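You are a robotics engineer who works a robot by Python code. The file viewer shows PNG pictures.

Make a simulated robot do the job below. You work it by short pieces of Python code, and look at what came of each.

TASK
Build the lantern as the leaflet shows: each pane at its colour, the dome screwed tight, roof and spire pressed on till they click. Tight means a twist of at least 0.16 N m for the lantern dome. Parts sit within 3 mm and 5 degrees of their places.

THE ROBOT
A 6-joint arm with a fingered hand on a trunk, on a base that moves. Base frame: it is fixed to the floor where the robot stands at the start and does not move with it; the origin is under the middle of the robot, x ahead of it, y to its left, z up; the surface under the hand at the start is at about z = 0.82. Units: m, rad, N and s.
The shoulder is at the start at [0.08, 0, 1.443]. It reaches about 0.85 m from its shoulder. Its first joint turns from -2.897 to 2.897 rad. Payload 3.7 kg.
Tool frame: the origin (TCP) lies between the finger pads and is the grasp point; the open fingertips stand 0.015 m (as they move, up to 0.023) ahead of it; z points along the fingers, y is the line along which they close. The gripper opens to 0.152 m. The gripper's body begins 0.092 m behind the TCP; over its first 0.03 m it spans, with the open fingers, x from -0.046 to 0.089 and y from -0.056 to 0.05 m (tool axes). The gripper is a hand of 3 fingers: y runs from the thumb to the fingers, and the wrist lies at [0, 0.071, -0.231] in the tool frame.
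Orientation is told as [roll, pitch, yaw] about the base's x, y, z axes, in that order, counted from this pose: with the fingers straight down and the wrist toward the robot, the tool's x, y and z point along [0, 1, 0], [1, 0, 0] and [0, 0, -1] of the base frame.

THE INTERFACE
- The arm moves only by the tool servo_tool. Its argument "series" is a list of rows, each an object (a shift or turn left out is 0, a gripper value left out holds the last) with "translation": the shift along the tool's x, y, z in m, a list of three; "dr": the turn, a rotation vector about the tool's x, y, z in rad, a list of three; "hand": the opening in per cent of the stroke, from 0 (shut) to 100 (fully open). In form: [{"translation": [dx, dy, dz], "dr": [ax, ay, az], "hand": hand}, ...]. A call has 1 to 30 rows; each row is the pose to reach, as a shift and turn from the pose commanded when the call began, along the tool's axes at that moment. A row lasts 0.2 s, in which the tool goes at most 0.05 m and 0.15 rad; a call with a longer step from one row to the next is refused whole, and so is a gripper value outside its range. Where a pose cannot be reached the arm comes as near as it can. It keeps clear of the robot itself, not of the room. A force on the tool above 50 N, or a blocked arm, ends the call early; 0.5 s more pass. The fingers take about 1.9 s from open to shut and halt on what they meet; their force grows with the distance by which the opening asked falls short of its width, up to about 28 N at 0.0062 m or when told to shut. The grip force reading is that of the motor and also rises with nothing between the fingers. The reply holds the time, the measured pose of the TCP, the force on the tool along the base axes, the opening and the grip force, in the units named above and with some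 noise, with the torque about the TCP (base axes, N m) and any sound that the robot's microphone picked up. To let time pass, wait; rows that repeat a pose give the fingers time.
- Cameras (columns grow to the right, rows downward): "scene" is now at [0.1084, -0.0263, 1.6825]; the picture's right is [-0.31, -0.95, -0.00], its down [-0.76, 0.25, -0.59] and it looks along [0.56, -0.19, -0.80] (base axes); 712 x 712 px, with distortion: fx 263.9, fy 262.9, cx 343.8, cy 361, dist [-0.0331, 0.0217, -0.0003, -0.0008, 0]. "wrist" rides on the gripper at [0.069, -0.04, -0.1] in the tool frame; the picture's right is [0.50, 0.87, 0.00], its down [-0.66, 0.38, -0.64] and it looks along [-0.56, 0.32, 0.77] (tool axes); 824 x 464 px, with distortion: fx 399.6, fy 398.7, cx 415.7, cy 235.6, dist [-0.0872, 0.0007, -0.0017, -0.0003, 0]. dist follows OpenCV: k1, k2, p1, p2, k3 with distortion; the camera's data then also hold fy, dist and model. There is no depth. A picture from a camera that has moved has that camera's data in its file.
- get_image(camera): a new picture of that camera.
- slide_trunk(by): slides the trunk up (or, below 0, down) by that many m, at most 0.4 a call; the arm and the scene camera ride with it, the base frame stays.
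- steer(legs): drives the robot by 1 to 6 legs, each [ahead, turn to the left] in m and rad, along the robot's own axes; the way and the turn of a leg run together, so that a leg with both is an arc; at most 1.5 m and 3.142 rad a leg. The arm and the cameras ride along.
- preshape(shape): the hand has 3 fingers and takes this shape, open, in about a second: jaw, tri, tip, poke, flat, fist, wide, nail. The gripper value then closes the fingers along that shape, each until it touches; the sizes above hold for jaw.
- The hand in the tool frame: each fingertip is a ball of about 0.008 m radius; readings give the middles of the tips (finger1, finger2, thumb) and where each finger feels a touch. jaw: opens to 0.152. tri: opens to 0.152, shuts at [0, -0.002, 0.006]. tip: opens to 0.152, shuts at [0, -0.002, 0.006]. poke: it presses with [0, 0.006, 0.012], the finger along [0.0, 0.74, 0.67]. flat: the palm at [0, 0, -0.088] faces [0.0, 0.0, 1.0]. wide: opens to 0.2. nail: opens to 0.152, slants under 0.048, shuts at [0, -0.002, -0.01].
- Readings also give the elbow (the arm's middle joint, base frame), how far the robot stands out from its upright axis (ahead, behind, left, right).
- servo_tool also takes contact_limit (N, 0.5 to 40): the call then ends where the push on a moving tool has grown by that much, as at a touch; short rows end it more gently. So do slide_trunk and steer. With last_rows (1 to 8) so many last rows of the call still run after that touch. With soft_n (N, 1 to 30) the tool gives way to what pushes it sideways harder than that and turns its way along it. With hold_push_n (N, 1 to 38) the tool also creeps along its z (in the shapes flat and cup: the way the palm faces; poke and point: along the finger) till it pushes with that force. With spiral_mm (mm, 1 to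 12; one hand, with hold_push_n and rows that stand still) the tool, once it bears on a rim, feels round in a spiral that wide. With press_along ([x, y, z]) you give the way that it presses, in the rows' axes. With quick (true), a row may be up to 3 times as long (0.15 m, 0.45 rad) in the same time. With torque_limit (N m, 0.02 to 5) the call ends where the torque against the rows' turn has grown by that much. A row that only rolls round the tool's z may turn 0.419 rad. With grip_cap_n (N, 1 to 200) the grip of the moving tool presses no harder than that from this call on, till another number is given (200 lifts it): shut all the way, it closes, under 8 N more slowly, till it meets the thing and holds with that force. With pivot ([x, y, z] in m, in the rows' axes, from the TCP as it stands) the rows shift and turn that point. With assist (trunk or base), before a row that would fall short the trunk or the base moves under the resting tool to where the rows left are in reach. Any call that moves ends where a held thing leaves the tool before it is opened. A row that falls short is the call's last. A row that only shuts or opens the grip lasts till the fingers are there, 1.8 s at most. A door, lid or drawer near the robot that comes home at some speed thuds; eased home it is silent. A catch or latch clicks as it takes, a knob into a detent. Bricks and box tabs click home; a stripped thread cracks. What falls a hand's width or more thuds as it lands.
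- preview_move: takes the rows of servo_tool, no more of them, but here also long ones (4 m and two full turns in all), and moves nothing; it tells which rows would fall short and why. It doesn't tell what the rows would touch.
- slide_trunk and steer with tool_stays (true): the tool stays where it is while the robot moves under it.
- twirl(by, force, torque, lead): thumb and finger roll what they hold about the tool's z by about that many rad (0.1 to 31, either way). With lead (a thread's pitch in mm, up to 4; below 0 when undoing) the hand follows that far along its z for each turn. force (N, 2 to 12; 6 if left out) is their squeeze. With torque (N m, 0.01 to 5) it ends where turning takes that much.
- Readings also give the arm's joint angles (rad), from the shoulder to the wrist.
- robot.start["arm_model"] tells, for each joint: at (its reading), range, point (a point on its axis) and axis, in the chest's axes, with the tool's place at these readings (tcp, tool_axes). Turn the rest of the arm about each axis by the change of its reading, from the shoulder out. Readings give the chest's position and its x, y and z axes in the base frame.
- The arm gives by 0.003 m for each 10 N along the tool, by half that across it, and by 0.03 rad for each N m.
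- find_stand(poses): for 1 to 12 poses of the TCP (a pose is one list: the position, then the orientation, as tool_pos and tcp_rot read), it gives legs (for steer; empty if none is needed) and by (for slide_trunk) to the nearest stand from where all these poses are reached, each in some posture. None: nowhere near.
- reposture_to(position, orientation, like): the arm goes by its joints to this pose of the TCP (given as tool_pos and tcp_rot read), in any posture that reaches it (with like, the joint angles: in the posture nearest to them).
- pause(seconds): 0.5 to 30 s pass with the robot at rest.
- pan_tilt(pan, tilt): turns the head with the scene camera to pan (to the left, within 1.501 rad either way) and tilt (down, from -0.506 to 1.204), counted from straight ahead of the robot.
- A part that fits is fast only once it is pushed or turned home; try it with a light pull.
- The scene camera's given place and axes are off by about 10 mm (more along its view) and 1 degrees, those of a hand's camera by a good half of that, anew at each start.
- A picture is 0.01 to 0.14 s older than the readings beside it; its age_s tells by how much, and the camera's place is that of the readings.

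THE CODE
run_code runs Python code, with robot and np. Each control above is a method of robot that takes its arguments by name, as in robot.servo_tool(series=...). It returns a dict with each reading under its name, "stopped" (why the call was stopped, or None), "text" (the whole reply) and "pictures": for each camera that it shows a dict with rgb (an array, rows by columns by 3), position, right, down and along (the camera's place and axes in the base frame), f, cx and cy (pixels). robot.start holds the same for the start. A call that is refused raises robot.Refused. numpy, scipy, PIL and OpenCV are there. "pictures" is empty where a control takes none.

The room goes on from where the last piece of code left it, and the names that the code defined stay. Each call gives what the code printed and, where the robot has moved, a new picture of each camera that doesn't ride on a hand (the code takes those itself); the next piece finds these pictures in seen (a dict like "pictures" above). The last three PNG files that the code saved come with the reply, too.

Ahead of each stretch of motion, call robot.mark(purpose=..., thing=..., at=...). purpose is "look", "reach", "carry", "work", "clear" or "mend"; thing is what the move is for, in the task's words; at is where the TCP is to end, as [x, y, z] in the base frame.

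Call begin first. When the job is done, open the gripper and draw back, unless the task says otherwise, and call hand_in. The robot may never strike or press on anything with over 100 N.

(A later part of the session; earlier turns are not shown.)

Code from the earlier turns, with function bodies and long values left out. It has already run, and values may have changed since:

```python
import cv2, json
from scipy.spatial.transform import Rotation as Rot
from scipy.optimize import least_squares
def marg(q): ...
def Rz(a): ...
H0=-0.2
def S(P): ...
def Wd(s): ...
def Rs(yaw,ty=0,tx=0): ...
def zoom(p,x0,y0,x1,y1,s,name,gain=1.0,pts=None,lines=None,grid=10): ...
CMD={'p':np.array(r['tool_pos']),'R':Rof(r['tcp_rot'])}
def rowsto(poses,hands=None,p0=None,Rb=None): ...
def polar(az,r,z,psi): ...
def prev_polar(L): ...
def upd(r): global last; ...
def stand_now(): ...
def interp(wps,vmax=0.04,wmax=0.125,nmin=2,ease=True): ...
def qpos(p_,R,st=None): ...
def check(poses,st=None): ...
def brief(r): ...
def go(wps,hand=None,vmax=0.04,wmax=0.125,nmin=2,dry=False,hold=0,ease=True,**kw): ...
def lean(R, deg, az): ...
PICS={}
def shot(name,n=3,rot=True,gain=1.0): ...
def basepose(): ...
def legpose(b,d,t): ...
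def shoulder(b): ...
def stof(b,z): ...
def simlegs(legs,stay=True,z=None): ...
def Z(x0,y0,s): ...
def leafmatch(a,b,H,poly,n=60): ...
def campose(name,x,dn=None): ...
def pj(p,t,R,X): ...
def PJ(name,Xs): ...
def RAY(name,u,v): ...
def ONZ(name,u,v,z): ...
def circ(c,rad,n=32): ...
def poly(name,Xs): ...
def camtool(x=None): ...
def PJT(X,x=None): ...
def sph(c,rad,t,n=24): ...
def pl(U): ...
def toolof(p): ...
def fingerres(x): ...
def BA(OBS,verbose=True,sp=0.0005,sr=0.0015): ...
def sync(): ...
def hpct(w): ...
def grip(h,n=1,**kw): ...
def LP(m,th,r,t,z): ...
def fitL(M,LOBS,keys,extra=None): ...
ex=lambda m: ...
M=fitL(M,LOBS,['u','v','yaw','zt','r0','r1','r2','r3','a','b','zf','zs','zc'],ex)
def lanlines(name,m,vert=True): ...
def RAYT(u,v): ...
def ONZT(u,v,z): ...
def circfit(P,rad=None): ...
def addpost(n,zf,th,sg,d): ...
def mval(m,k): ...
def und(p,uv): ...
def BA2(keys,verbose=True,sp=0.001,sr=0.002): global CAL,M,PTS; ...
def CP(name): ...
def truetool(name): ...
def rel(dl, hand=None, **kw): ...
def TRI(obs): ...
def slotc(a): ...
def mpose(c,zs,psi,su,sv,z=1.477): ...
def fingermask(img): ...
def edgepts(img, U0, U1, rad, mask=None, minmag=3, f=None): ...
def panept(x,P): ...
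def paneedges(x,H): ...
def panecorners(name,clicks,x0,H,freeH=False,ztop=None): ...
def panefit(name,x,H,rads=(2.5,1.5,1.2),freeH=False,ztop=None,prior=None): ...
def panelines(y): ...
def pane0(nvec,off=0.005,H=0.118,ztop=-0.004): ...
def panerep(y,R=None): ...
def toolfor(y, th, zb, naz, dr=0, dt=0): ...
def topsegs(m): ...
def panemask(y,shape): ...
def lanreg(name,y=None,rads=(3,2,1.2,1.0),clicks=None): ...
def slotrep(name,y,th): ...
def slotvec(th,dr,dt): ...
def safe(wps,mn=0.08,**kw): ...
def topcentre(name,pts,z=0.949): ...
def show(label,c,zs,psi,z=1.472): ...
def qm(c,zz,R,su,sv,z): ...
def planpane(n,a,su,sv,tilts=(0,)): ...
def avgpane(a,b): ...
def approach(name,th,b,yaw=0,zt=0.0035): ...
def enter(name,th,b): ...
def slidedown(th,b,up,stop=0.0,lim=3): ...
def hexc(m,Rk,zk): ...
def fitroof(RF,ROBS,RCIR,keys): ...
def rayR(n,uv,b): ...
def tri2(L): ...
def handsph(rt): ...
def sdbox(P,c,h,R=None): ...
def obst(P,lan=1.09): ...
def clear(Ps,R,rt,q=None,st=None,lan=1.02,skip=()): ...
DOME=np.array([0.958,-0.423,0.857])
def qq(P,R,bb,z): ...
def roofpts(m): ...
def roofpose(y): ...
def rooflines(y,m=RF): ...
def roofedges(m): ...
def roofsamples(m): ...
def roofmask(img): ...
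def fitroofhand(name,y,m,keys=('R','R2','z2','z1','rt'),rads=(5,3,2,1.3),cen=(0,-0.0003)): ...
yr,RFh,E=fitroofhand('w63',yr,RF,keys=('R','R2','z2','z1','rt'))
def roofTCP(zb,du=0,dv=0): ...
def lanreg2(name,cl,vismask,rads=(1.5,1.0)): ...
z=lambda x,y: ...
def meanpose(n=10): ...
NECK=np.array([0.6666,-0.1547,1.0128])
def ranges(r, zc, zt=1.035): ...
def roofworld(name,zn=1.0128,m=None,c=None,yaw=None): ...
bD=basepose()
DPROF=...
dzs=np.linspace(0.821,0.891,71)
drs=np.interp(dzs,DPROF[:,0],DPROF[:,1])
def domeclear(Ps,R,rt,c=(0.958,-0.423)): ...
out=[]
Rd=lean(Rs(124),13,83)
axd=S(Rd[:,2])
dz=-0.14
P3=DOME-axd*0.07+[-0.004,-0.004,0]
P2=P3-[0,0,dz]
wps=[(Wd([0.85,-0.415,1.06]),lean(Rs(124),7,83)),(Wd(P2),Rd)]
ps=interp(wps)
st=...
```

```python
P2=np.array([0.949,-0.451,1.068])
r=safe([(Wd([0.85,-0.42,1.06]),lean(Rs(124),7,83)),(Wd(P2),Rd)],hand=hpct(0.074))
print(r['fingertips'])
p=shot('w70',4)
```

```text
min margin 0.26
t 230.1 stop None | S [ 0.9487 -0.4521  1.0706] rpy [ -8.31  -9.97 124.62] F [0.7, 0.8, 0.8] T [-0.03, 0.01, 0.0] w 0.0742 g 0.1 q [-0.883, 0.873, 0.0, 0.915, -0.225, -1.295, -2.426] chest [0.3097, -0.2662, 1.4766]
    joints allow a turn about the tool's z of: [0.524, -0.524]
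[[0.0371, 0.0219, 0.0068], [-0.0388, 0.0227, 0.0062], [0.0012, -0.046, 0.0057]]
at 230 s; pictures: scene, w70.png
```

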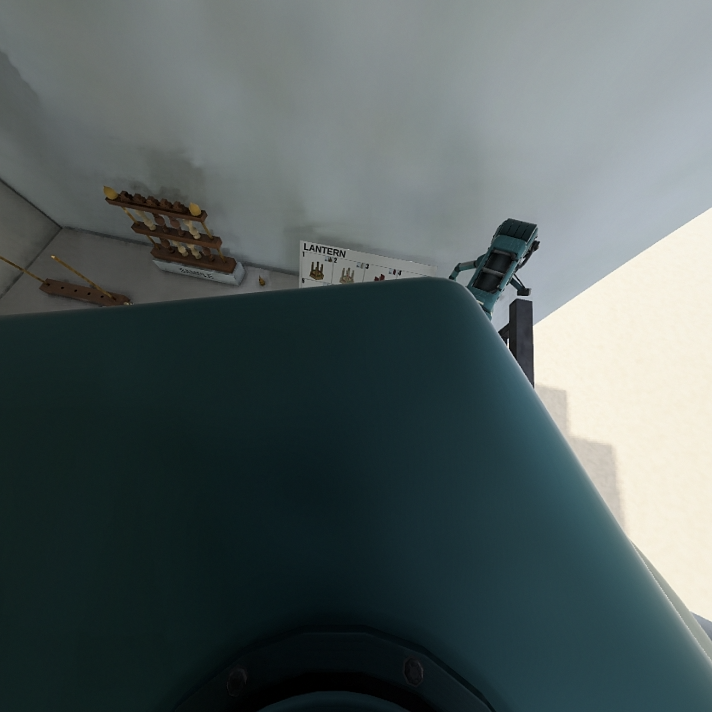

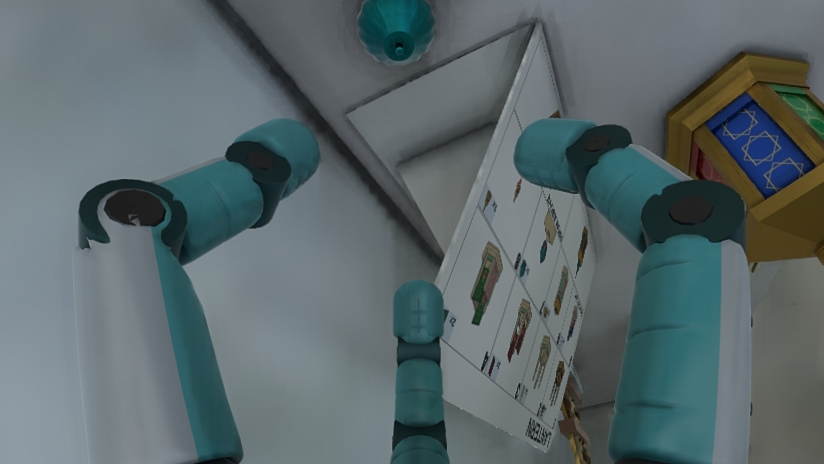

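```python
L=poly('w70',[(0.855,-0.361,0.824),(0.998,-0.361,1.089),(0.998,0.058,1.089),(0.855,0.058,0.824),(0.855,-0.361,0.824),(1.047,-0.361,0.824)])
zoom(PICS['w70'],320,0,620,460,2.4,'z.png',gain=1.6,lines=L,pts=PJ('w70',[[0.958,-0.423,0.891],[0.958,-0.423,0.882]]),grid=20)
zoom(PICS['w70'],340,0,460,80,9,'z2.png',gain=1.8,grid=10)
```

```text
at 230 s; pictures: z.png, z2.png
```

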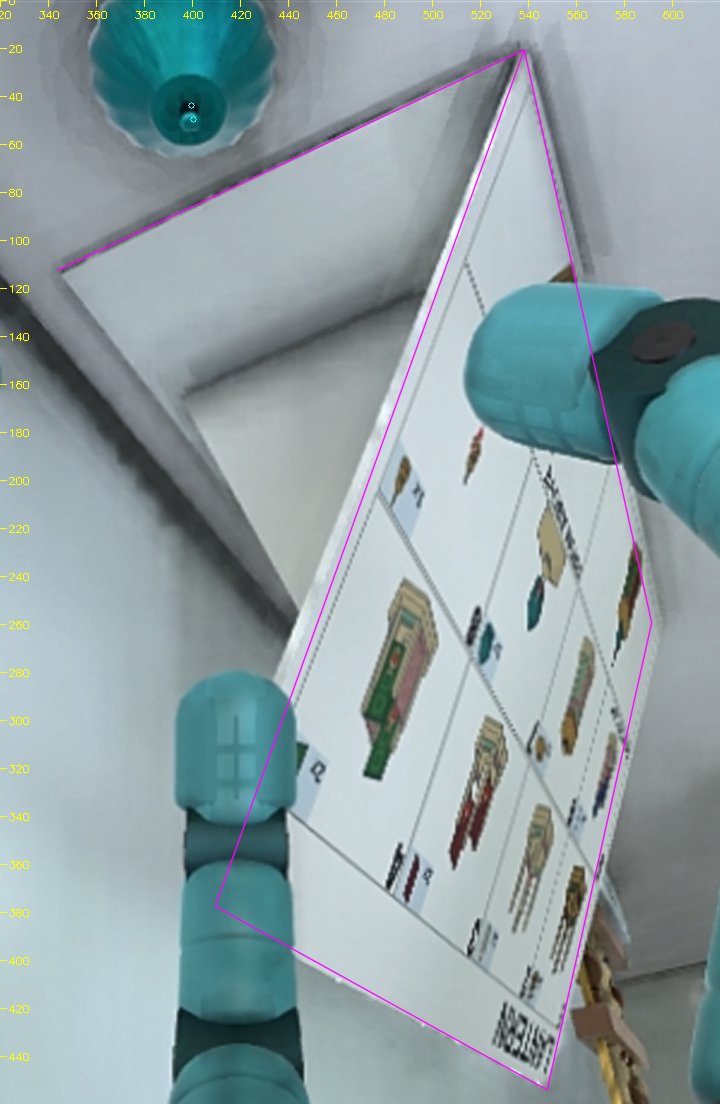

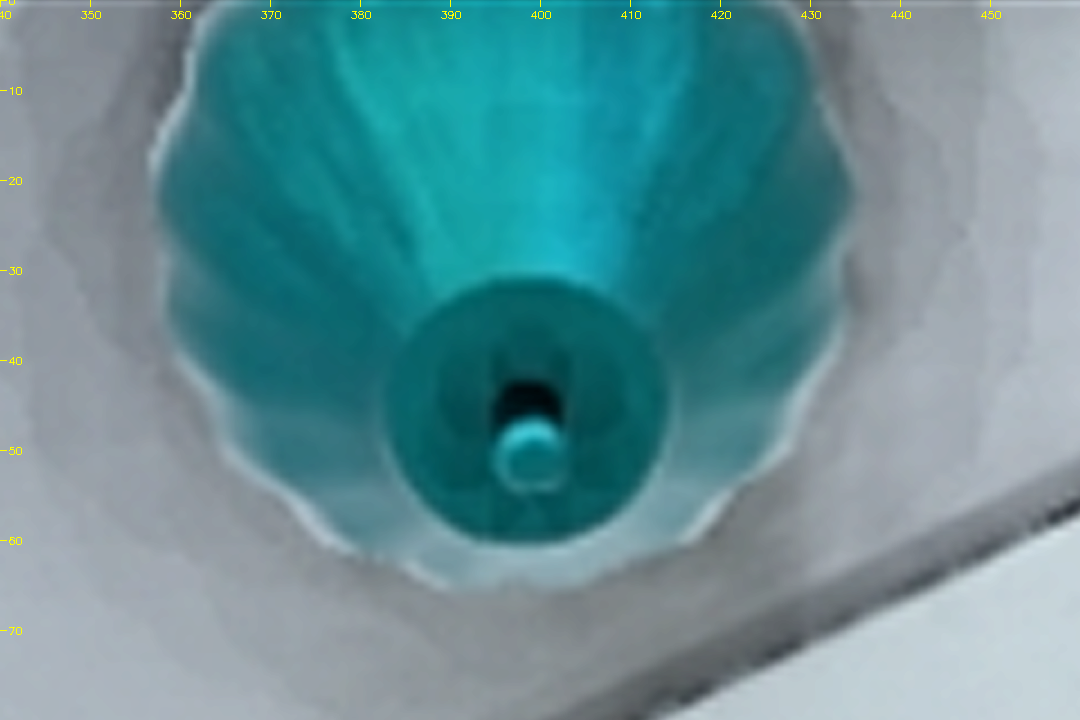

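```python
r=robot.slide_trunk(by=-0.143);upd(r);brief(r)
p=shot('w71',4);print(sync())
print(TRI([('w70',(399.0,50.7)),('w68',(89.3,35.0)),('w6',(20.5,348.5))]))
print(TRI([('w70',(398.6,45.7)),('w68',(95.5,32.0)),('w6',(28,337.5))]))
zoom(PICS['w71'],320,40,520,240,5,'z2.png',gain=1.8,grid=10)
```

```text
t 232.3 stop None | S [ 0.9498 -0.4517  0.9262] rpy [ -8.31  -9.74 124.68] F [0.1, -0.2, -0.2] T [0.0, 0.01, 0.0] w 0.0741 g 0.0 q [-0.885, 0.869, 0.0, 0.908, -0.229, -1.283, -2.421] chest [0.3104, -0.2662, 1.3382]
[ 0.9487 -0.4499  0.9271]
(array([ 0.9592, -0.4226,  0.8907]), [[0.0, 0.2], [0.4, 0.1], [-0.6, -0.1]])
(array([ 0.9591, -0.4227,  0.8837]), [[-0.0, 0.1], [0.5, 0.1], [-0.5, 0.1]])
at 232 s; pictures: scene, w71.png, z2.png
```

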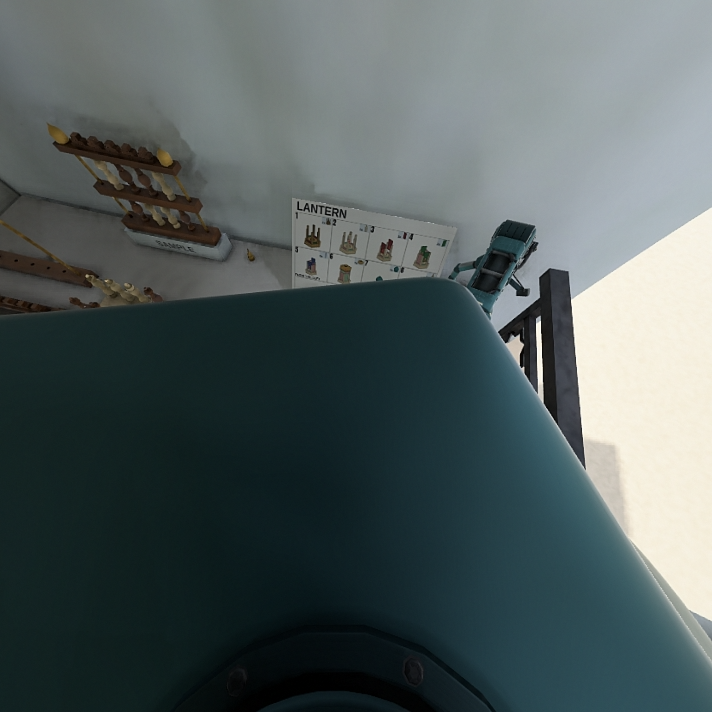

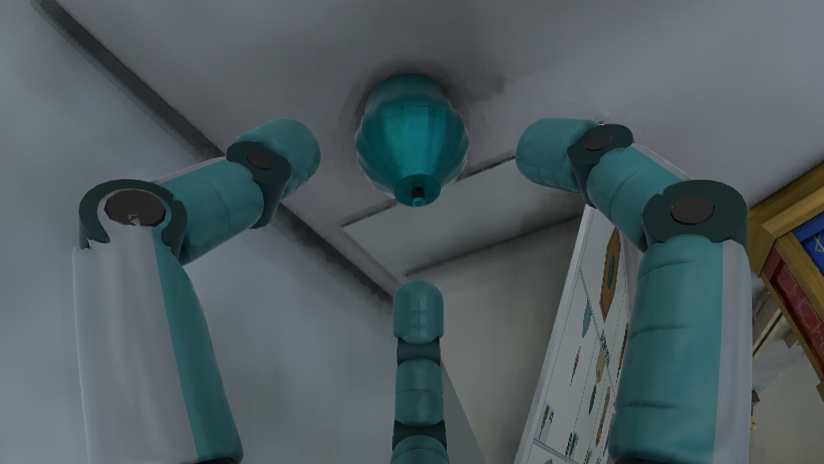

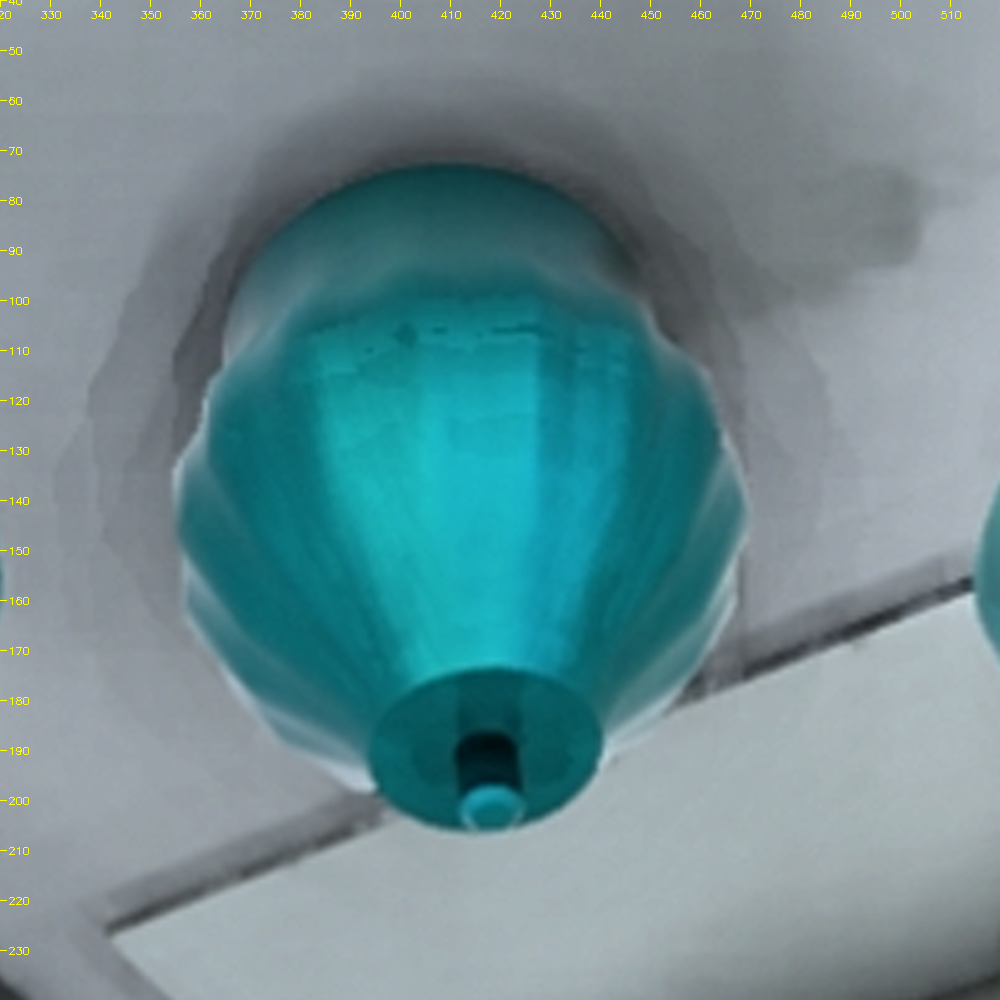

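```python
z71=lambda x,y:(320+x/5,40+y/5)
print(TRI([('w70',(399.0,50.7)),('w68',(89.3,35.0)),('w6',(20.5,348.5)),('w71',z71(492,809))]))
print('peg',ONZ('w71',*z71(492,809),0.8907),'flat',ONZ('w71',*z71(486,750),0.8837))
Pb=np.array([ONZ('w71',*z71(*a),0.821) for a in [(232,300),(262,248),(310,203),(380,172),(450,163),(520,176),(580,208),(630,265)]])
Pf=np.array([ONZ('w71',*z71(*a),0.8837) for a in [(369,755),(385,710),(430,678),(485,668),(545,680),(590,710),(604,745),(590,788),(545,820),(430,822),(385,793)]])
def cf(P):
    s=least_squares(lambda x:np.hypot(P[:,0]-x[0],P[:,1]-x[1])-x[2],[*P[:,:2].mean(0),0.02]);return s.x,(s.fun*1000).round(1)
print(cf(Pb),cf(Pf))
cD=np.array([0.9591,-0.4227])
def axisdist(n,uv,c):
    o,d=RAY(n,*uv);t=((c-o[:2])@d[:2])/(d[:2]@d[:2]);P=o+t*d;return round(float(np.linalg.norm(P[:2]-c)),4),round(float(P[2]),4)
print([axisdist('w6',(x/5,200+y/5),cD) for x,y in [(635,365),(574,465),(573,540),(520,615),(400,690),(245,725)]])
print([axisdist('w6',(x/5,200+y/5),cD) for x,y in [(290,165),(238,235),(150,270),(48,355),(22,480),(30,545),(55,610)]])
print([axisdist('w71',z71(x,y),cD) for x,y in [(222,350),(173,480),(186,610),(280,743),(655,330),(710,385),(748,510),(735,600),(670,690)]])
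```

```text
(array([ 0.9588, -0.4226,  0.8907]), [[0.5, -0.1], [0.7, -0.3], [-0.4, -0.3], [-1.2, 1.4]])
peg [ 0.958  -0.4232  0.8907] flat [ 0.9578 -0.4236  0.8837]
(array([ 0.9585, -0.423 ,  0.0238]), array([ 0. , -0.1,  0. , -0. ,  0.1, -0. , -0.1,  0. ])) (array([ 0.9579, -0.4231,  0.0108]), array([ 0.1,  0.3,  0.4, -0. , -0.5, -0.3,  0. ,  0.4,  0.3, -0.4, -0.3]))
[(0.0232, 0.8173), (0.0242, 0.8346), (0.0291, 0.8442), (0.0288, 0.8561), (0.0224, 0.8706), (0.0111, 0.8819)]
[(0.0235, 0.8196), (0.0223, 0.8315), (0.0267, 0.8421), (0.0285, 0.8578), (0.0221, 0.8711), (0.0173, 0.8765), (0.0113, 0.881)]
[(0.0237, 0.8201), (0.0287, 0.845), (0.027, 0.8645), (0.0182, 0.881), (0.0249, 0.8261), (0.0291, 0.8393), (0.0297, 0.8602), (0.0264, 0.8714), (0.0187, 0.8799)]
at 232 s; pictures: none, as the robot has not moved
```

```python
DPROF=np.array([(0.821,0.0237),(0.836,0.0237),(0.844,0.0288),(0.85,0.0295),(0.857,0.0285),(0.871,0.022),(0.877,0.017),(0.8837,0.0108),(0.884,0.003),(0.891,0.003)]);drs=np.interp(dzs,DPROF[:,0],DPROF[:,1])
cD=np.array([0.9584,-0.4230]);G=np.r_[cD,0.849]-0.006*axd
sync();st=stand_now()
wps=[(Wd(G-axd*0.036+[0,-0.001,0]),Rd),(Wd(G),Rd)]
for p_,R in interp(wps,vmax=0.02):
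    q=qpos(p_,R);c=clear(S(p_),R,0.046,q,st,lan=1.015);print(S(p_),round(c[0],3),c[1],round(domeclear(S(p_),R,0.045,cD),4))
r=safe(wps,vmax=0.02)
p=shot('w72',3);print(sync(),G)
```

```text
[ 0.9517 -0.445   0.9178] 0.032 leaf 0.0263
[ 0.956  -0.4371  0.9004] 0.035 leaf 0.0193
[ 0.9577 -0.431   0.8824] 0.038 leaf 0.0118
[ 0.9584 -0.4261  0.8636] 0.034 leaf 0.0061
[ 0.9582 -0.4243  0.8548] 0.027 foot 0.0055
min margin 0.53
t 233.8 stop None | S [ 0.9593 -0.425   0.8548] rpy [ -8.65  -9.68 124.79] F [-0.2, 0.2, 0.9] T [-0.01, 0.02, -0.01] w 0.0741 g 0.1 q [-0.932, 0.909, 0.0, 0.559, -0.284, -0.99, -2.283] chest [0.3101, -0.2656, 1.3355]
    joints allow a turn about the tool's z of: [0.175, -0.524]
[ 0.9604 -0.4257  0.854 ] [ 0.9582 -0.4243  0.8548]
at 234 s; pictures: scene, w72.png
```

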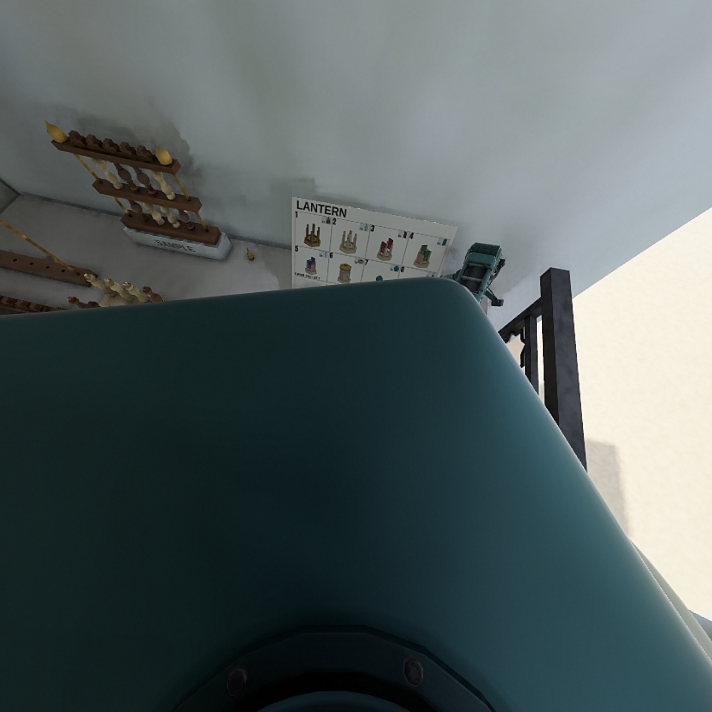

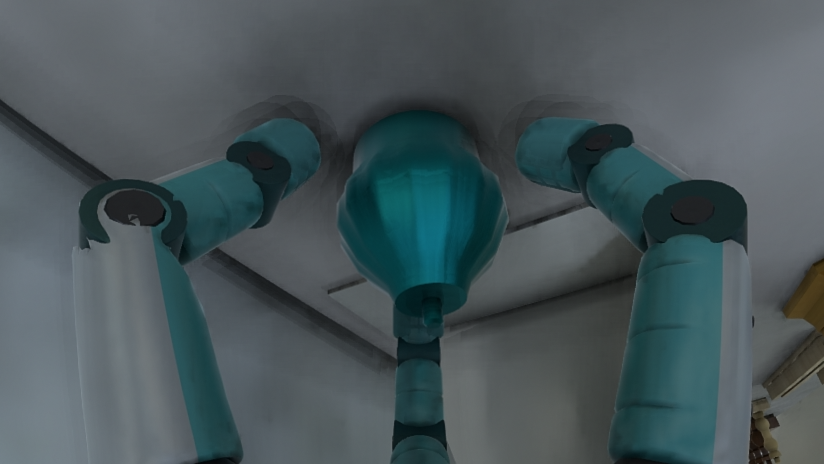

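```python
def domelines(proj,t,R):
    L=[]
    for z_,r_ in [(0.821,0.0237),(0.85,0.0292),(0.8837,0.0108),(0.8907,0.0027)]:
        U=proj(np.array(circ([0,0,z_-0.821],r_))@R.T+t);L+=list(zip(U[:-1],U[1:]))
    return L
zoom(PICS['w72'],300,90,540,350,4,'z.png',gain=2.2,lines=domelines(lambda X:PJ('w72',X),np.r_[cD,0.821],np.eye(3)),grid=20)
zoom(PICS['w72'],300,90,540,350,4,'z2.png',gain=2.6,grid=20)
```

```text
at 234 s; pictures: z.png, z2.png
```

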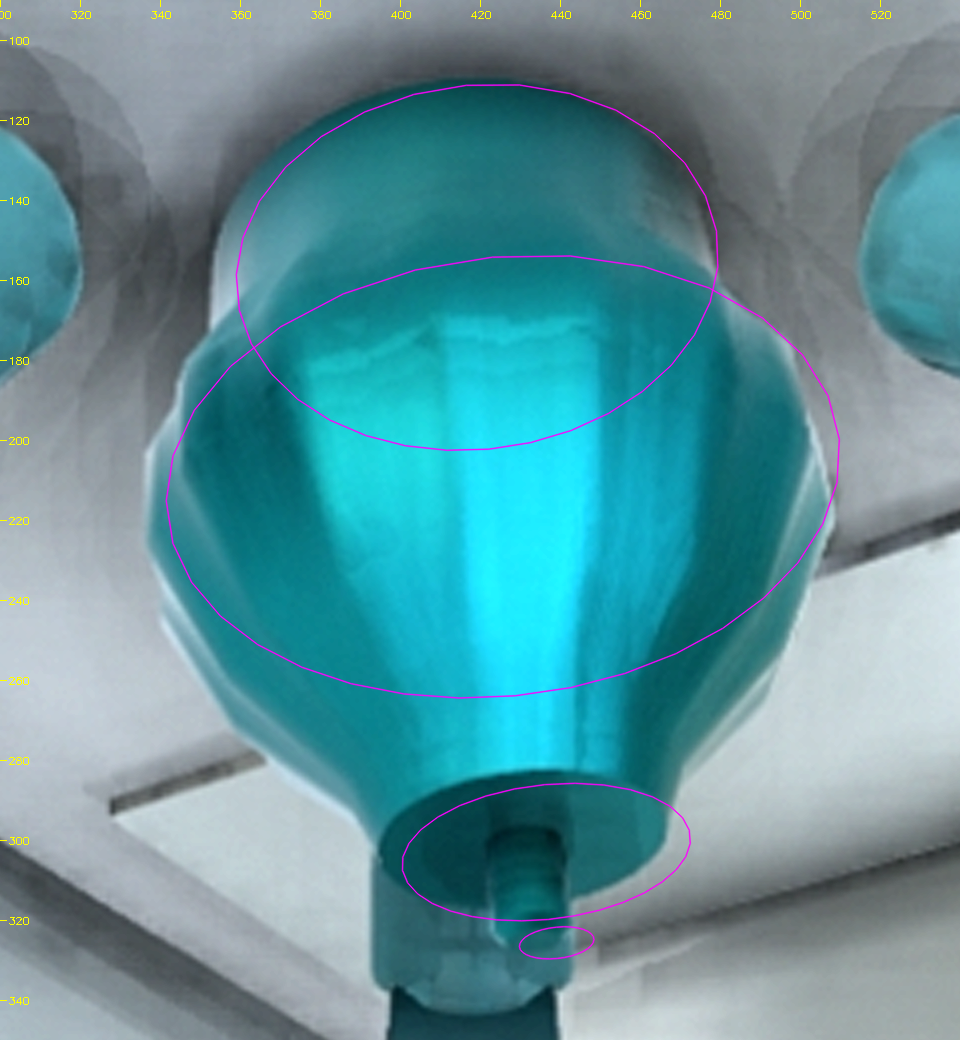

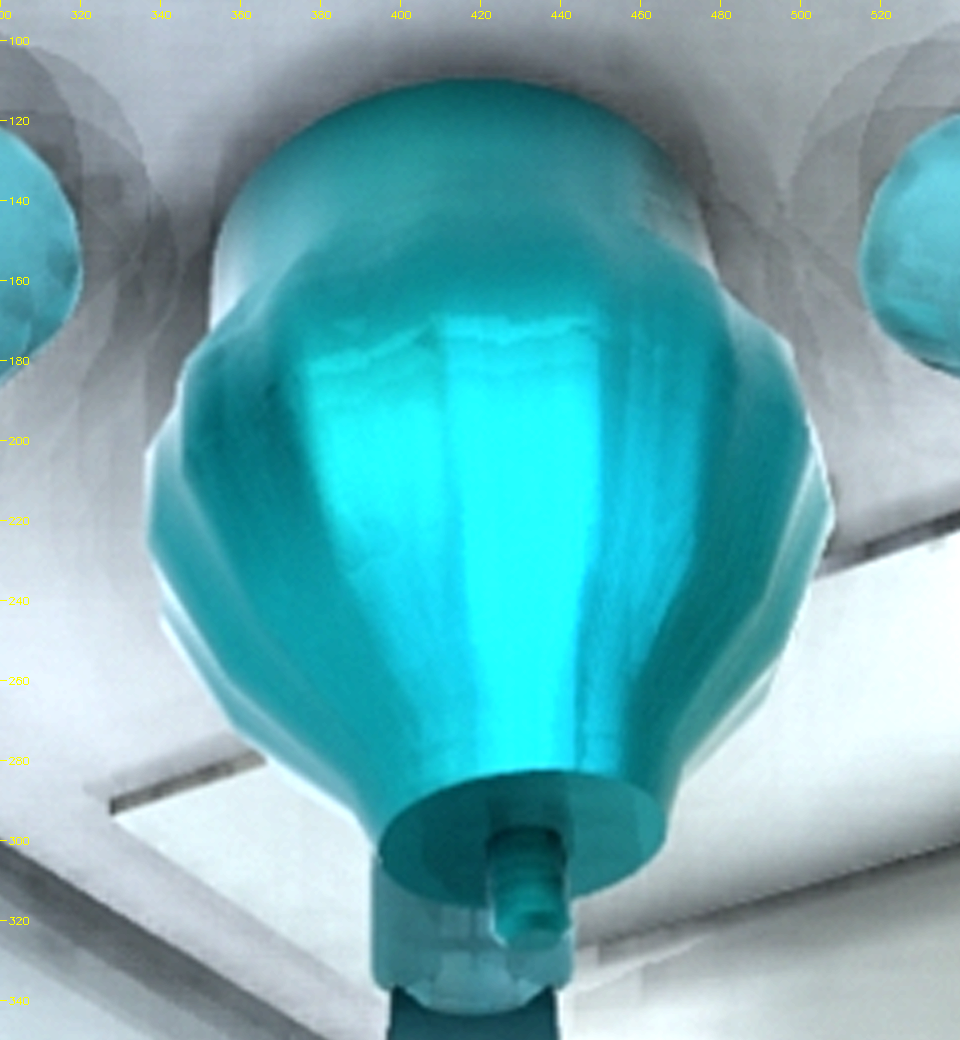

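```python
r=grip(0,3,grip_cap_n=16)
p=shot('w73',3)
zoom(PICS['w73'],300,90,540,350,4,'z2.png',gain=2.6,grid=20)
```

```text
t 236.3 stop None | S [ 0.9594 -0.4268  0.8528] rpy [ -8.65  -9.68 124.79] F [-0.3, 0.3, 0.4] T [-0.02, 0.03, 0.0] w 0.0518 g 15.9 q [-0.932, 0.908, 0.0, 0.559, -0.284, -0.988, -2.283] chest [0.3103, -0.2656, 1.3355]
    mean force: [0.09, 0.02, 0.32]
    touch: [[0.0231, 0.0122, 0.0051], [-0.026, 0.0135, 0.0054], [-0.0006, -0.0263, 0.004]]
    joints allow a turn about the tool's z of: [0.175, -0.524]
[[0.0263, 0.0155, 0.0059], [-0.0306, 0.018, 0.006], [-0.0002, -0.0317, 0.0049]]
at 236 s; pictures: scene, w73.png, z2.png
```

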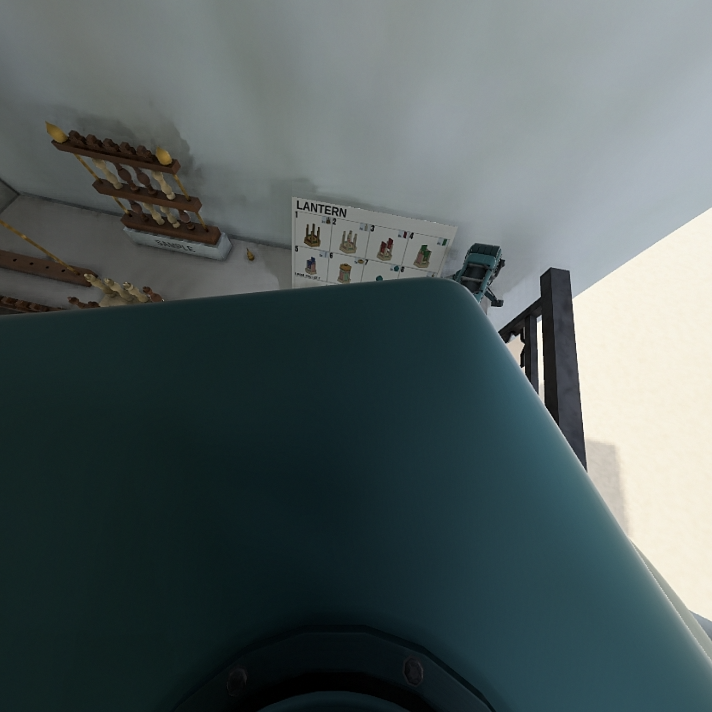

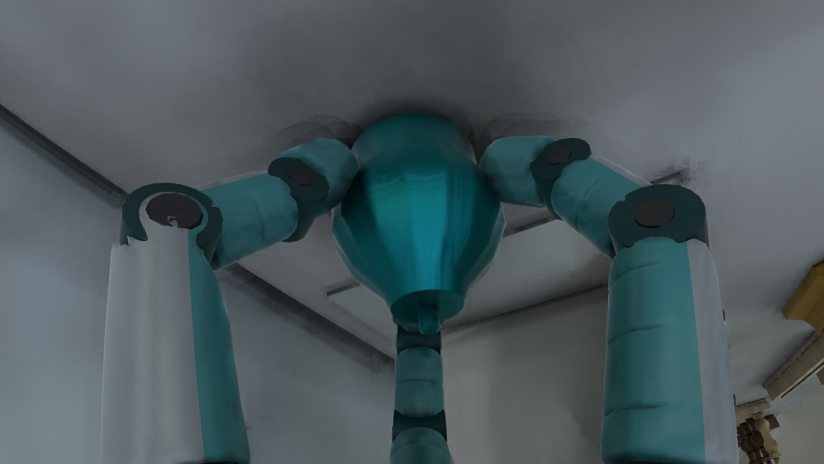

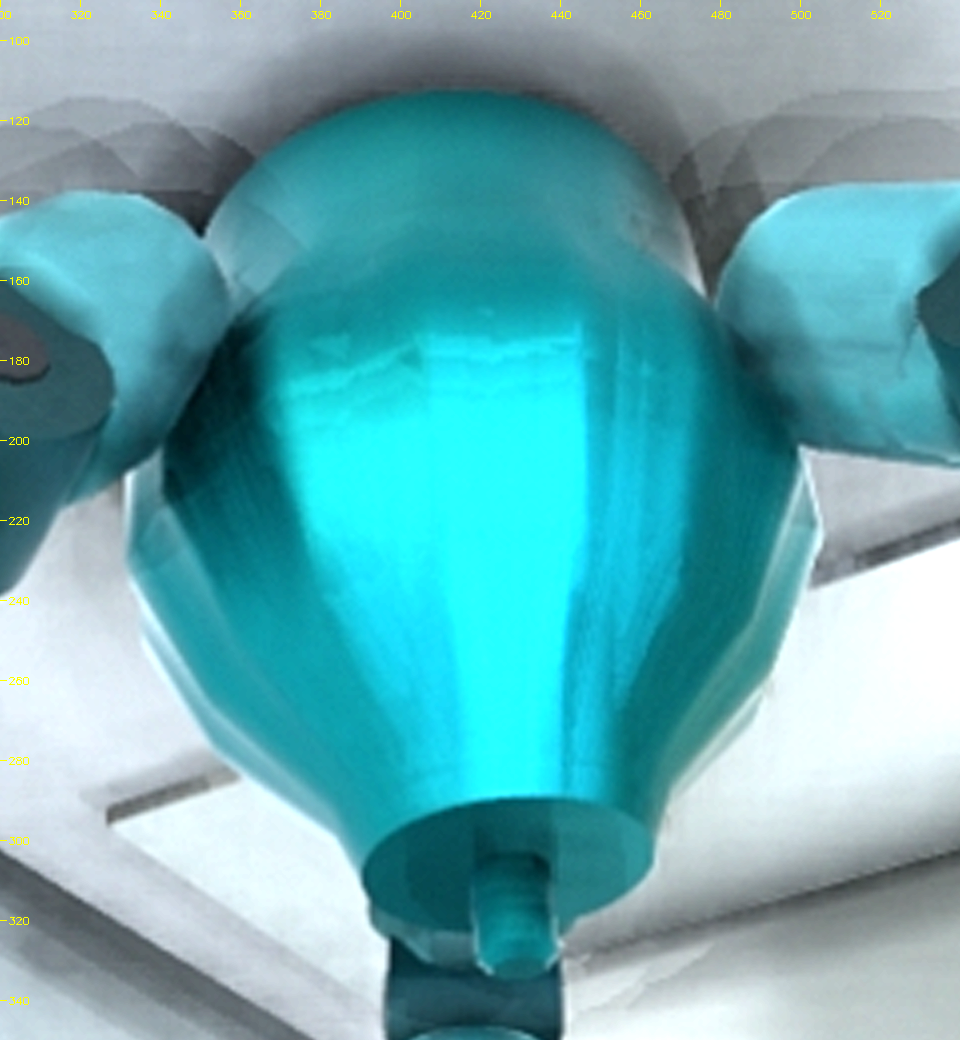

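```python
sync();b0=basepose();back=0.31;bP=legpose(b0,-back,0);sh_=bP[:2]-b0[:2];print(sh_,bP,shoulder(bP))
Pq=np.r_[NECK[:2]-sh_,0.935]
st=stand_now();Gc=S(CMD['p'])
wps=[(Wd(Gc-axd*0.03+[-0.003,-0.002,0]),CMD['R']),(Wd([0.90,-0.45,0.92]),CMD['R']),(Wd(Pq),CMD['R'])]
for p_,R in interp(wps):
    q=qpos(p_,R);c=clear(S(p_),R,0.034,q,st,lan=1.015);print(S(p_),round(marg(q),2),round(c[0],3),c[1])
for f in np.linspace(0,1,5):
    bb=legpose(b0,-back*f,0);st2=stof(bb,1.477);P=Pq+np.r_[sh_*f,1.477-st[3]];q=qpos(Wd(P),CMD['R'],st2);c=clear(P,CMD['R'],0.034,q,st2,lan=1.015);print(P,round(marg(q),2),round(c[0],3),c[1])
```

```text
[-0.1115  0.2892] [ 0.2453  0.0906 -1.2027] [0.2741 0.0159]
[ 0.9574 -0.4317  0.8725] 0.65 0.039 leaf
[ 0.9398 -0.4399  0.9001] 0.6 0.03 leaf
[ 0.9048 -0.449   0.9187] 0.52 0.03 leaf
[ 0.8714 -0.4534  0.9262] 0.47 0.045 leaf
[ 0.8354 -0.4526  0.9317] 0.39 0.05 rail
[ 0.7966 -0.4474  0.9347] 0.31 0.055 rail
[ 0.7781 -0.4439  0.935 ] 0.27 0.059 rail
[ 0.7781 -0.4439  1.0765] 0.27 0.059 rail
[ 0.7503 -0.3716  1.0765] 0.27 0.086 lantern
[ 0.7224 -0.2993  1.0765] 0.27 0.053 lantern
[ 0.6945 -0.227   1.0765] 0.27 0.04 lantern
[ 0.6666 -0.1547  1.0765] 0.27 0.04 lantern
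at 236 s; pictures: none, as the robot has not moved
```

```python
robot.mark(purpose='carry',thing='dome',at=Wd([NECK[0],NECK[1],1.04]).tolist())
r=safe(wps)
assert not r['stopped'] and r['grip_force']>10
r=robot.slide_trunk(by=float(1.477-r['chest_position'][2]) if 'chest_position' in r else 0.141);upd(r);brief(r)
assert not r['stopped'] and r['grip_force']>10 and r['tool_pos'][2]>1.068
p=shot('w74',3)
r=robot.steer(legs=[[-back,0.0]]);upd(r);brief(r)
p=shot('w75',4);print(sync(),basepose())
```

```text
min margin 0.27
t 238.2 stop None | S [ 0.7785 -0.4452  0.9374] rpy [ -8.77  -9.57 124.79] F [0.1, -0.4, -0.9] T [0.02, -0.01, 0.01] w 0.0515 g 16.0 q [-0.757, 0.387, 0.0, 1.887, -0.152, -1.744, -2.623] chest [0.3102, -0.2656, 1.3355]
    touch: [[0.0224, 0.0133, 0.0046], [-0.0263, 0.0137, 0.0051], [-0.0006, -0.0275, 0.0036]]
    joints allow a turn about the tool's z of: [0.698, -0.349]
t 240.4 stop None | S [ 0.7795 -0.4451  1.0778] rpy [ -8.71  -9.68 124.79] F [-0.6, -0.4, -0.9] T [-0.01, 0.01, -0.01] w 0.0515 g 16.1 q [-0.757, 0.389, 0.0, 1.878, -0.152, -1.738, -2.623] chest [0.3108, -0.267, 1.4752]
    touch: [[0.0224, 0.0129, 0.0049], [-0.0276, 0.0147, 0.0044], [-0.0011, -0.0266, 0.0045]]
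t 242.4 stop None | S [ 0.6659 -0.1548  1.0802] rpy [ -8.71  -9.28 124.56] F [-0.3, 0.1, -0.6] T [-0.02, 0.03, 0.0] w 0.0515 g 16.5 q [-0.757, 0.389, 0.0, 1.88, -0.154, -1.74, -2.623] chest [0.2584, 0.0433, 1.4762]
    touch: [[0.0223, 0.0126, 0.0044], [-0.027, 0.0142, 0.0052], [-0.001, -0.0277, 0.0036]]
[ 0.6664 -0.1541  1.0797] [ 0.2446  0.0938 -1.2065]
at 242 s; pictures: scene, w74.png, w75.png
```

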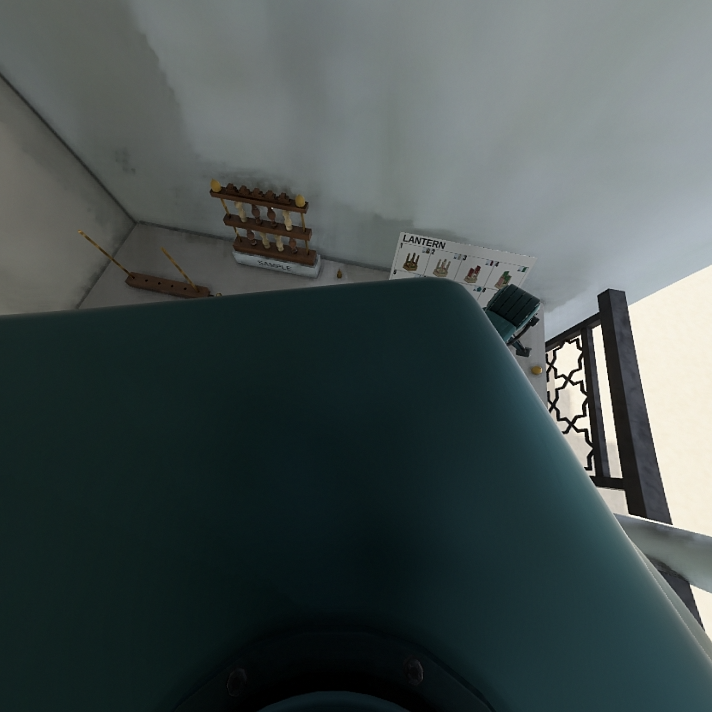

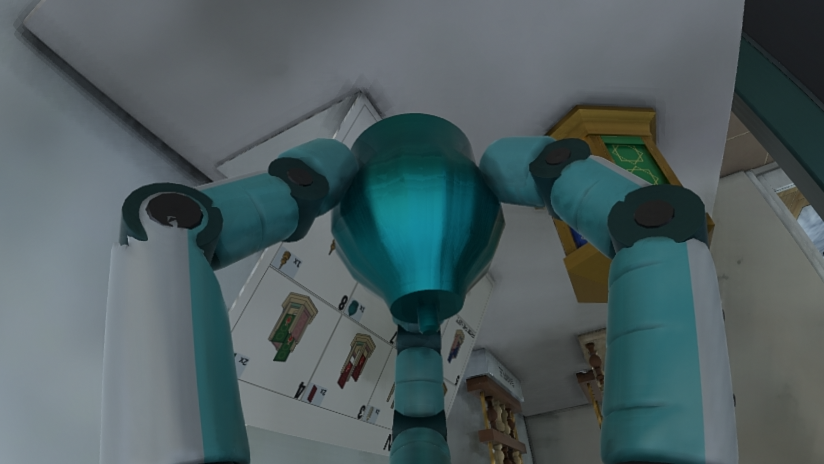

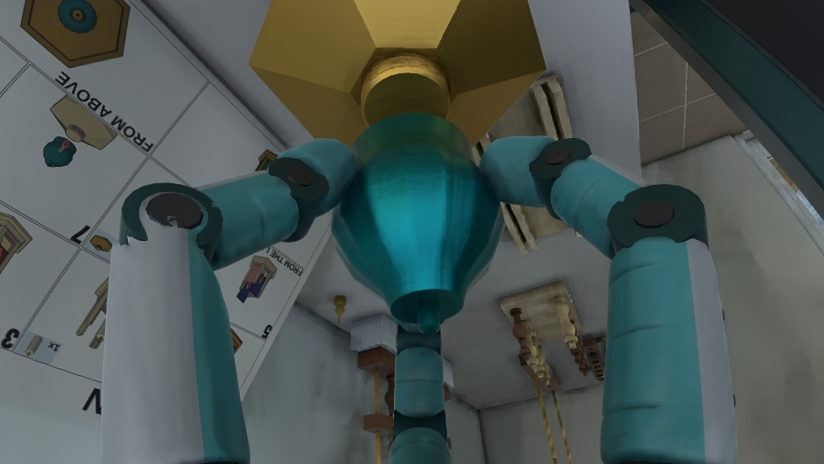

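```python
DS=dict(rb=0.0237,rf=0.0108,hf=0.0627)
def domesamp(m,eps=0):
    a=np.radians(np.arange(0,360,4))+eps;c=np.c_[np.cos(a),np.sin(a)]
    return np.vstack([np.c_[m['rb']*c,np.zeros(len(a))],np.c_[m['rf']*c,np.full(len(a),m['hf'])]]),np.r_[np.zeros(len(a)),np.ones(len(a))]
def domeobs(name,t,R,m,rad):
    img=PICS[name]['rgb'];X,k=domesamp(m);U=PJT(X@R.T+t);U1=PJT(domesamp(m,0.02)[0]@R.T+t)
    E,N,ok=edgepts(img,U,U1,rad,None,1.2)
    ub=U[k==0];top=ub[:,1].min();hgt=ub[:,1].max()-top
    ok&=(k==1)|(U[:,1]<top+0.33*hgt)
    uf=U[k==1];cf_=uf.mean(0);w=np.ptp(uf[:,0])
    ok&=~((k==1)&(U[:,1]>cf_[1])&(np.abs(U[:,0]-cf_[0])<0.22*w))
    return E,N,ok
def tpose(name,Ps):   # upright shelf pose -> tool frame
    tp,Rt_=truetool(name);return Rt_.T@(Wd(Ps)-tp),Rt_.T@Rz(H0)
def fitdome(name,t,R,m,rads=(6,4,2,1.3),tiltsd=0.1):
    for rad in rads:
        E,N,ok=domeobs(name,t,R,m,rad);X=domesamp(m)[0]
        f=lambda x:np.r_[((PJT(X[ok]@(R@Rot.from_rotvec([x[3],x[4],0]).as_matrix()).T+t+x[:3])-E[ok])*N[ok]).sum(1)/0.4,x[3:]/tiltsd]
        s=least_squares(f,np.zeros(5),loss='soft_l1',x_scale=0.001);t=t+s.x[:3];R=R@Rot.from_rotvec([s.x[3],s.x[4],0]).as_matrix()
    tp,Rt_=truetool(name);ax=S(Rt_@R[:,2])
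    print(name,'n',ok.sum(),'med %.2f'%(np.median(np.abs(s.fun[:-2]))*0.4),'tool',t,'world',S(tp+Rt_@t),'tilt deg',np.degrees(ax[:2]),'sd',np.sqrt(np.diag(np.linalg.inv(s.jac.T@s.jac))))
    return t,R,E[ok]
for n in ('w71','w72','w73'):
    t,R=tpose(n,np.r_[cD,0.821]);t,R,E=fitdome(n,t,R,DS)
t73,R73=t,R
t4,R4,E=fitdome('w74',t73,R73,DS,rads=(3,2,1.3))
td,Rdm,E=fitdome('w75',t4,R4,DS,rads=(3,2,1.3))
zoom(PICS['w75'],240,0,560,340,3,'z.png',gain=2.0,lines=domelines(PJT,td,Rdm)+roofworld('w75'),pts=E,grid=20)
```

```text
w71 n 110 med 0.11 tool [-0.0068 -0.0015  0.1091] world [ 0.9578 -0.4233  0.8214] tilt deg [ 0.1521 -0.3061] sd [0.0001 0.0001 0.0003 0.002  0.0016]
w72 n 106 med 0.17 tool [ 0.0046 -0.0038  0.0335] world [ 0.9598 -0.4237  0.82  ] tilt deg [ 0.0111 -0.1903] sd [0.0001 0.0001 0.0001 0.0015 0.0014]
w73 n 104 med 0.23 tool [ 0.0039 -0.0051  0.031 ] world [ 0.9595 -0.4246  0.8201] tilt deg [-0.1422  0.0694] sd [0.0001 0.0001 0.0001 0.0017 0.0016]
w74 n 107 med 0.16 tool [ 0.0035 -0.0053  0.0312] world [ 0.7805 -0.4449  1.0452] tilt deg [-0.3559  0.0066] sd [0.0001 0.0001 0.0001 0.0016 0.0015]
w75 n 107 med 0.15 tool [ 0.0035 -0.0054  0.0311] world [ 0.6676 -0.1536  1.048 ] tilt deg [-0.7492  0.2051] sd [0.0001 0.0001 0.0001 0.0015 0.0013]
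at 242 s; pictures: z.png
```

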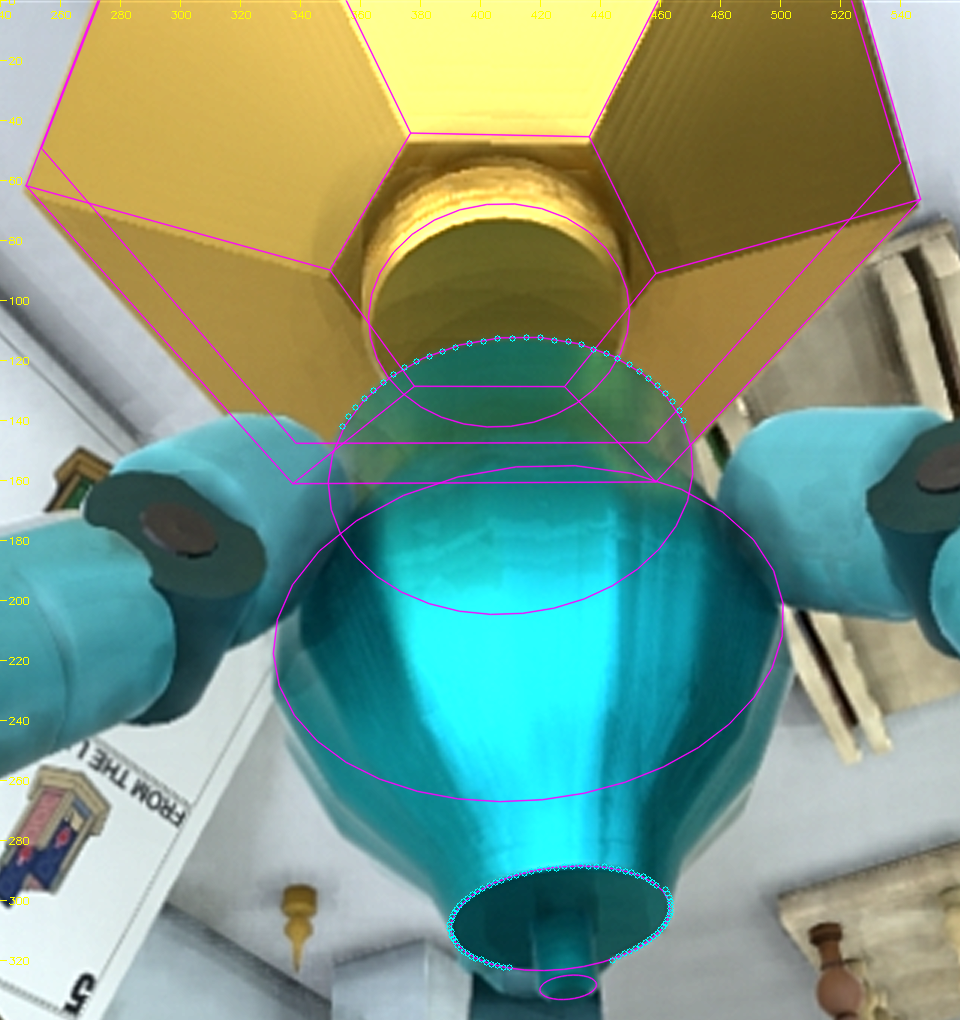

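```python
def fitroofw(name,c=None,yaw=None,extra=None,rads=(4,2.5,1.5,1.1),tiltsd=0.004,quiet=False):
    img=PICS[name]['rgb'];f=img.astype(float)
    teal=(f[...,2]>0.9*f[...,0])&(f[...,1]>1.12*f[...,0])
    mask=cv2.dilate(cv2.morphologyEx(teal.astype(np.uint8),cv2.MORPH_OPEN,np.ones((3,3))),np.ones((9,9)))>0
    if extra is not None: mask|=extra
    gold=((f[...,0]>1.25*f[...,2])&(f[...,0]>0.98*f[...,1])).astype(np.uint8);mask|=~(cv2.dilate(gold,np.ones((7,7)))>0)
    A,B,Kk=roofsamples(RFh);sel=np.array([k[0]!='N' for k in Kk]);A=A[sel];B=B[sel];Kk=[k for k in Kk if k[0]!='N']
    x=np.r_[NECK if c is None else c,np.radians(M['yaw'] if yaw is None else yaw),0,0];x0=x.copy()
    pr=lambda x,X:PJ(name,X@(Rot.from_rotvec([x[4],x[5],0]).as_matrix()@Rz(x[3])).T+x[:3])
    for rad in rads:
        U=pr(x,A);E,N,ok=edgepts(img,U,pr(x,B),rad,mask,2)
        nk=cv2.convexHull(pr(x,np.vstack([circ([0,0,0],0.02),circ([0,0,-0.013],0.02)])).astype(np.float32))
        ok&=np.array([cv2.pointPolygonTest(nk,tuple(map(float,u)),True)<-3 for u in U])
        s=least_squares(lambda x:np.r_[((pr(x,A[ok])-E[ok])*N[ok]).sum(1)/0.4,x[4:]/tiltsd,(x[:3]-x0[:3])/0.005],x,loss='soft_l1',x_scale=0.001);x=s.x
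    if not quiet: print(name,'n',ok.sum(),'med %.2f'%(np.median(np.abs(s.fun[:-5]))*0.4),'neck',x[:3],'yaw,tilt',np.degrees(x[3:]),'sd',np.sqrt(np.diag(np.linalg.inv(s.jac.T@s.jac))))
    return x,E[ok]
dm=np.zeros((464,824),np.uint8);cv2.fillConvexPoly(dm,cv2.convexHull(np.array([a for a,b in domelines(PJT,td,Rdm)]).astype(np.int32)),1);dm=cv2.dilate(dm,np.ones((9,9)))>0
xn,E=fitroofw('w75',extra=dm)
tp,Rt_=truetool('w75');db=S(tp+Rt_@td);print('dome base',db,'offset needed',xn[:3]-db)
zoom(PICS['w75'],240,0,560,200,3.5,'z.png',gain=2.0,lines=roofworld('w75',xn[2],c=xn,yaw=np.degrees(xn[3])),pts=E,grid=20)
```

```text
w75 n 167 med 0.12 neck [ 0.6673 -0.1542  1.0139] yaw,tilt [ 0.6737 -0.2    -0.0479] sd [0.     0.0001 0.0001 0.0007 0.0013 0.001 ]
dome base [ 0.6676 -0.1536  1.048 ] offset needed [-0.0003 -0.0006 -0.0341]
at 242 s; pictures: z.png
```

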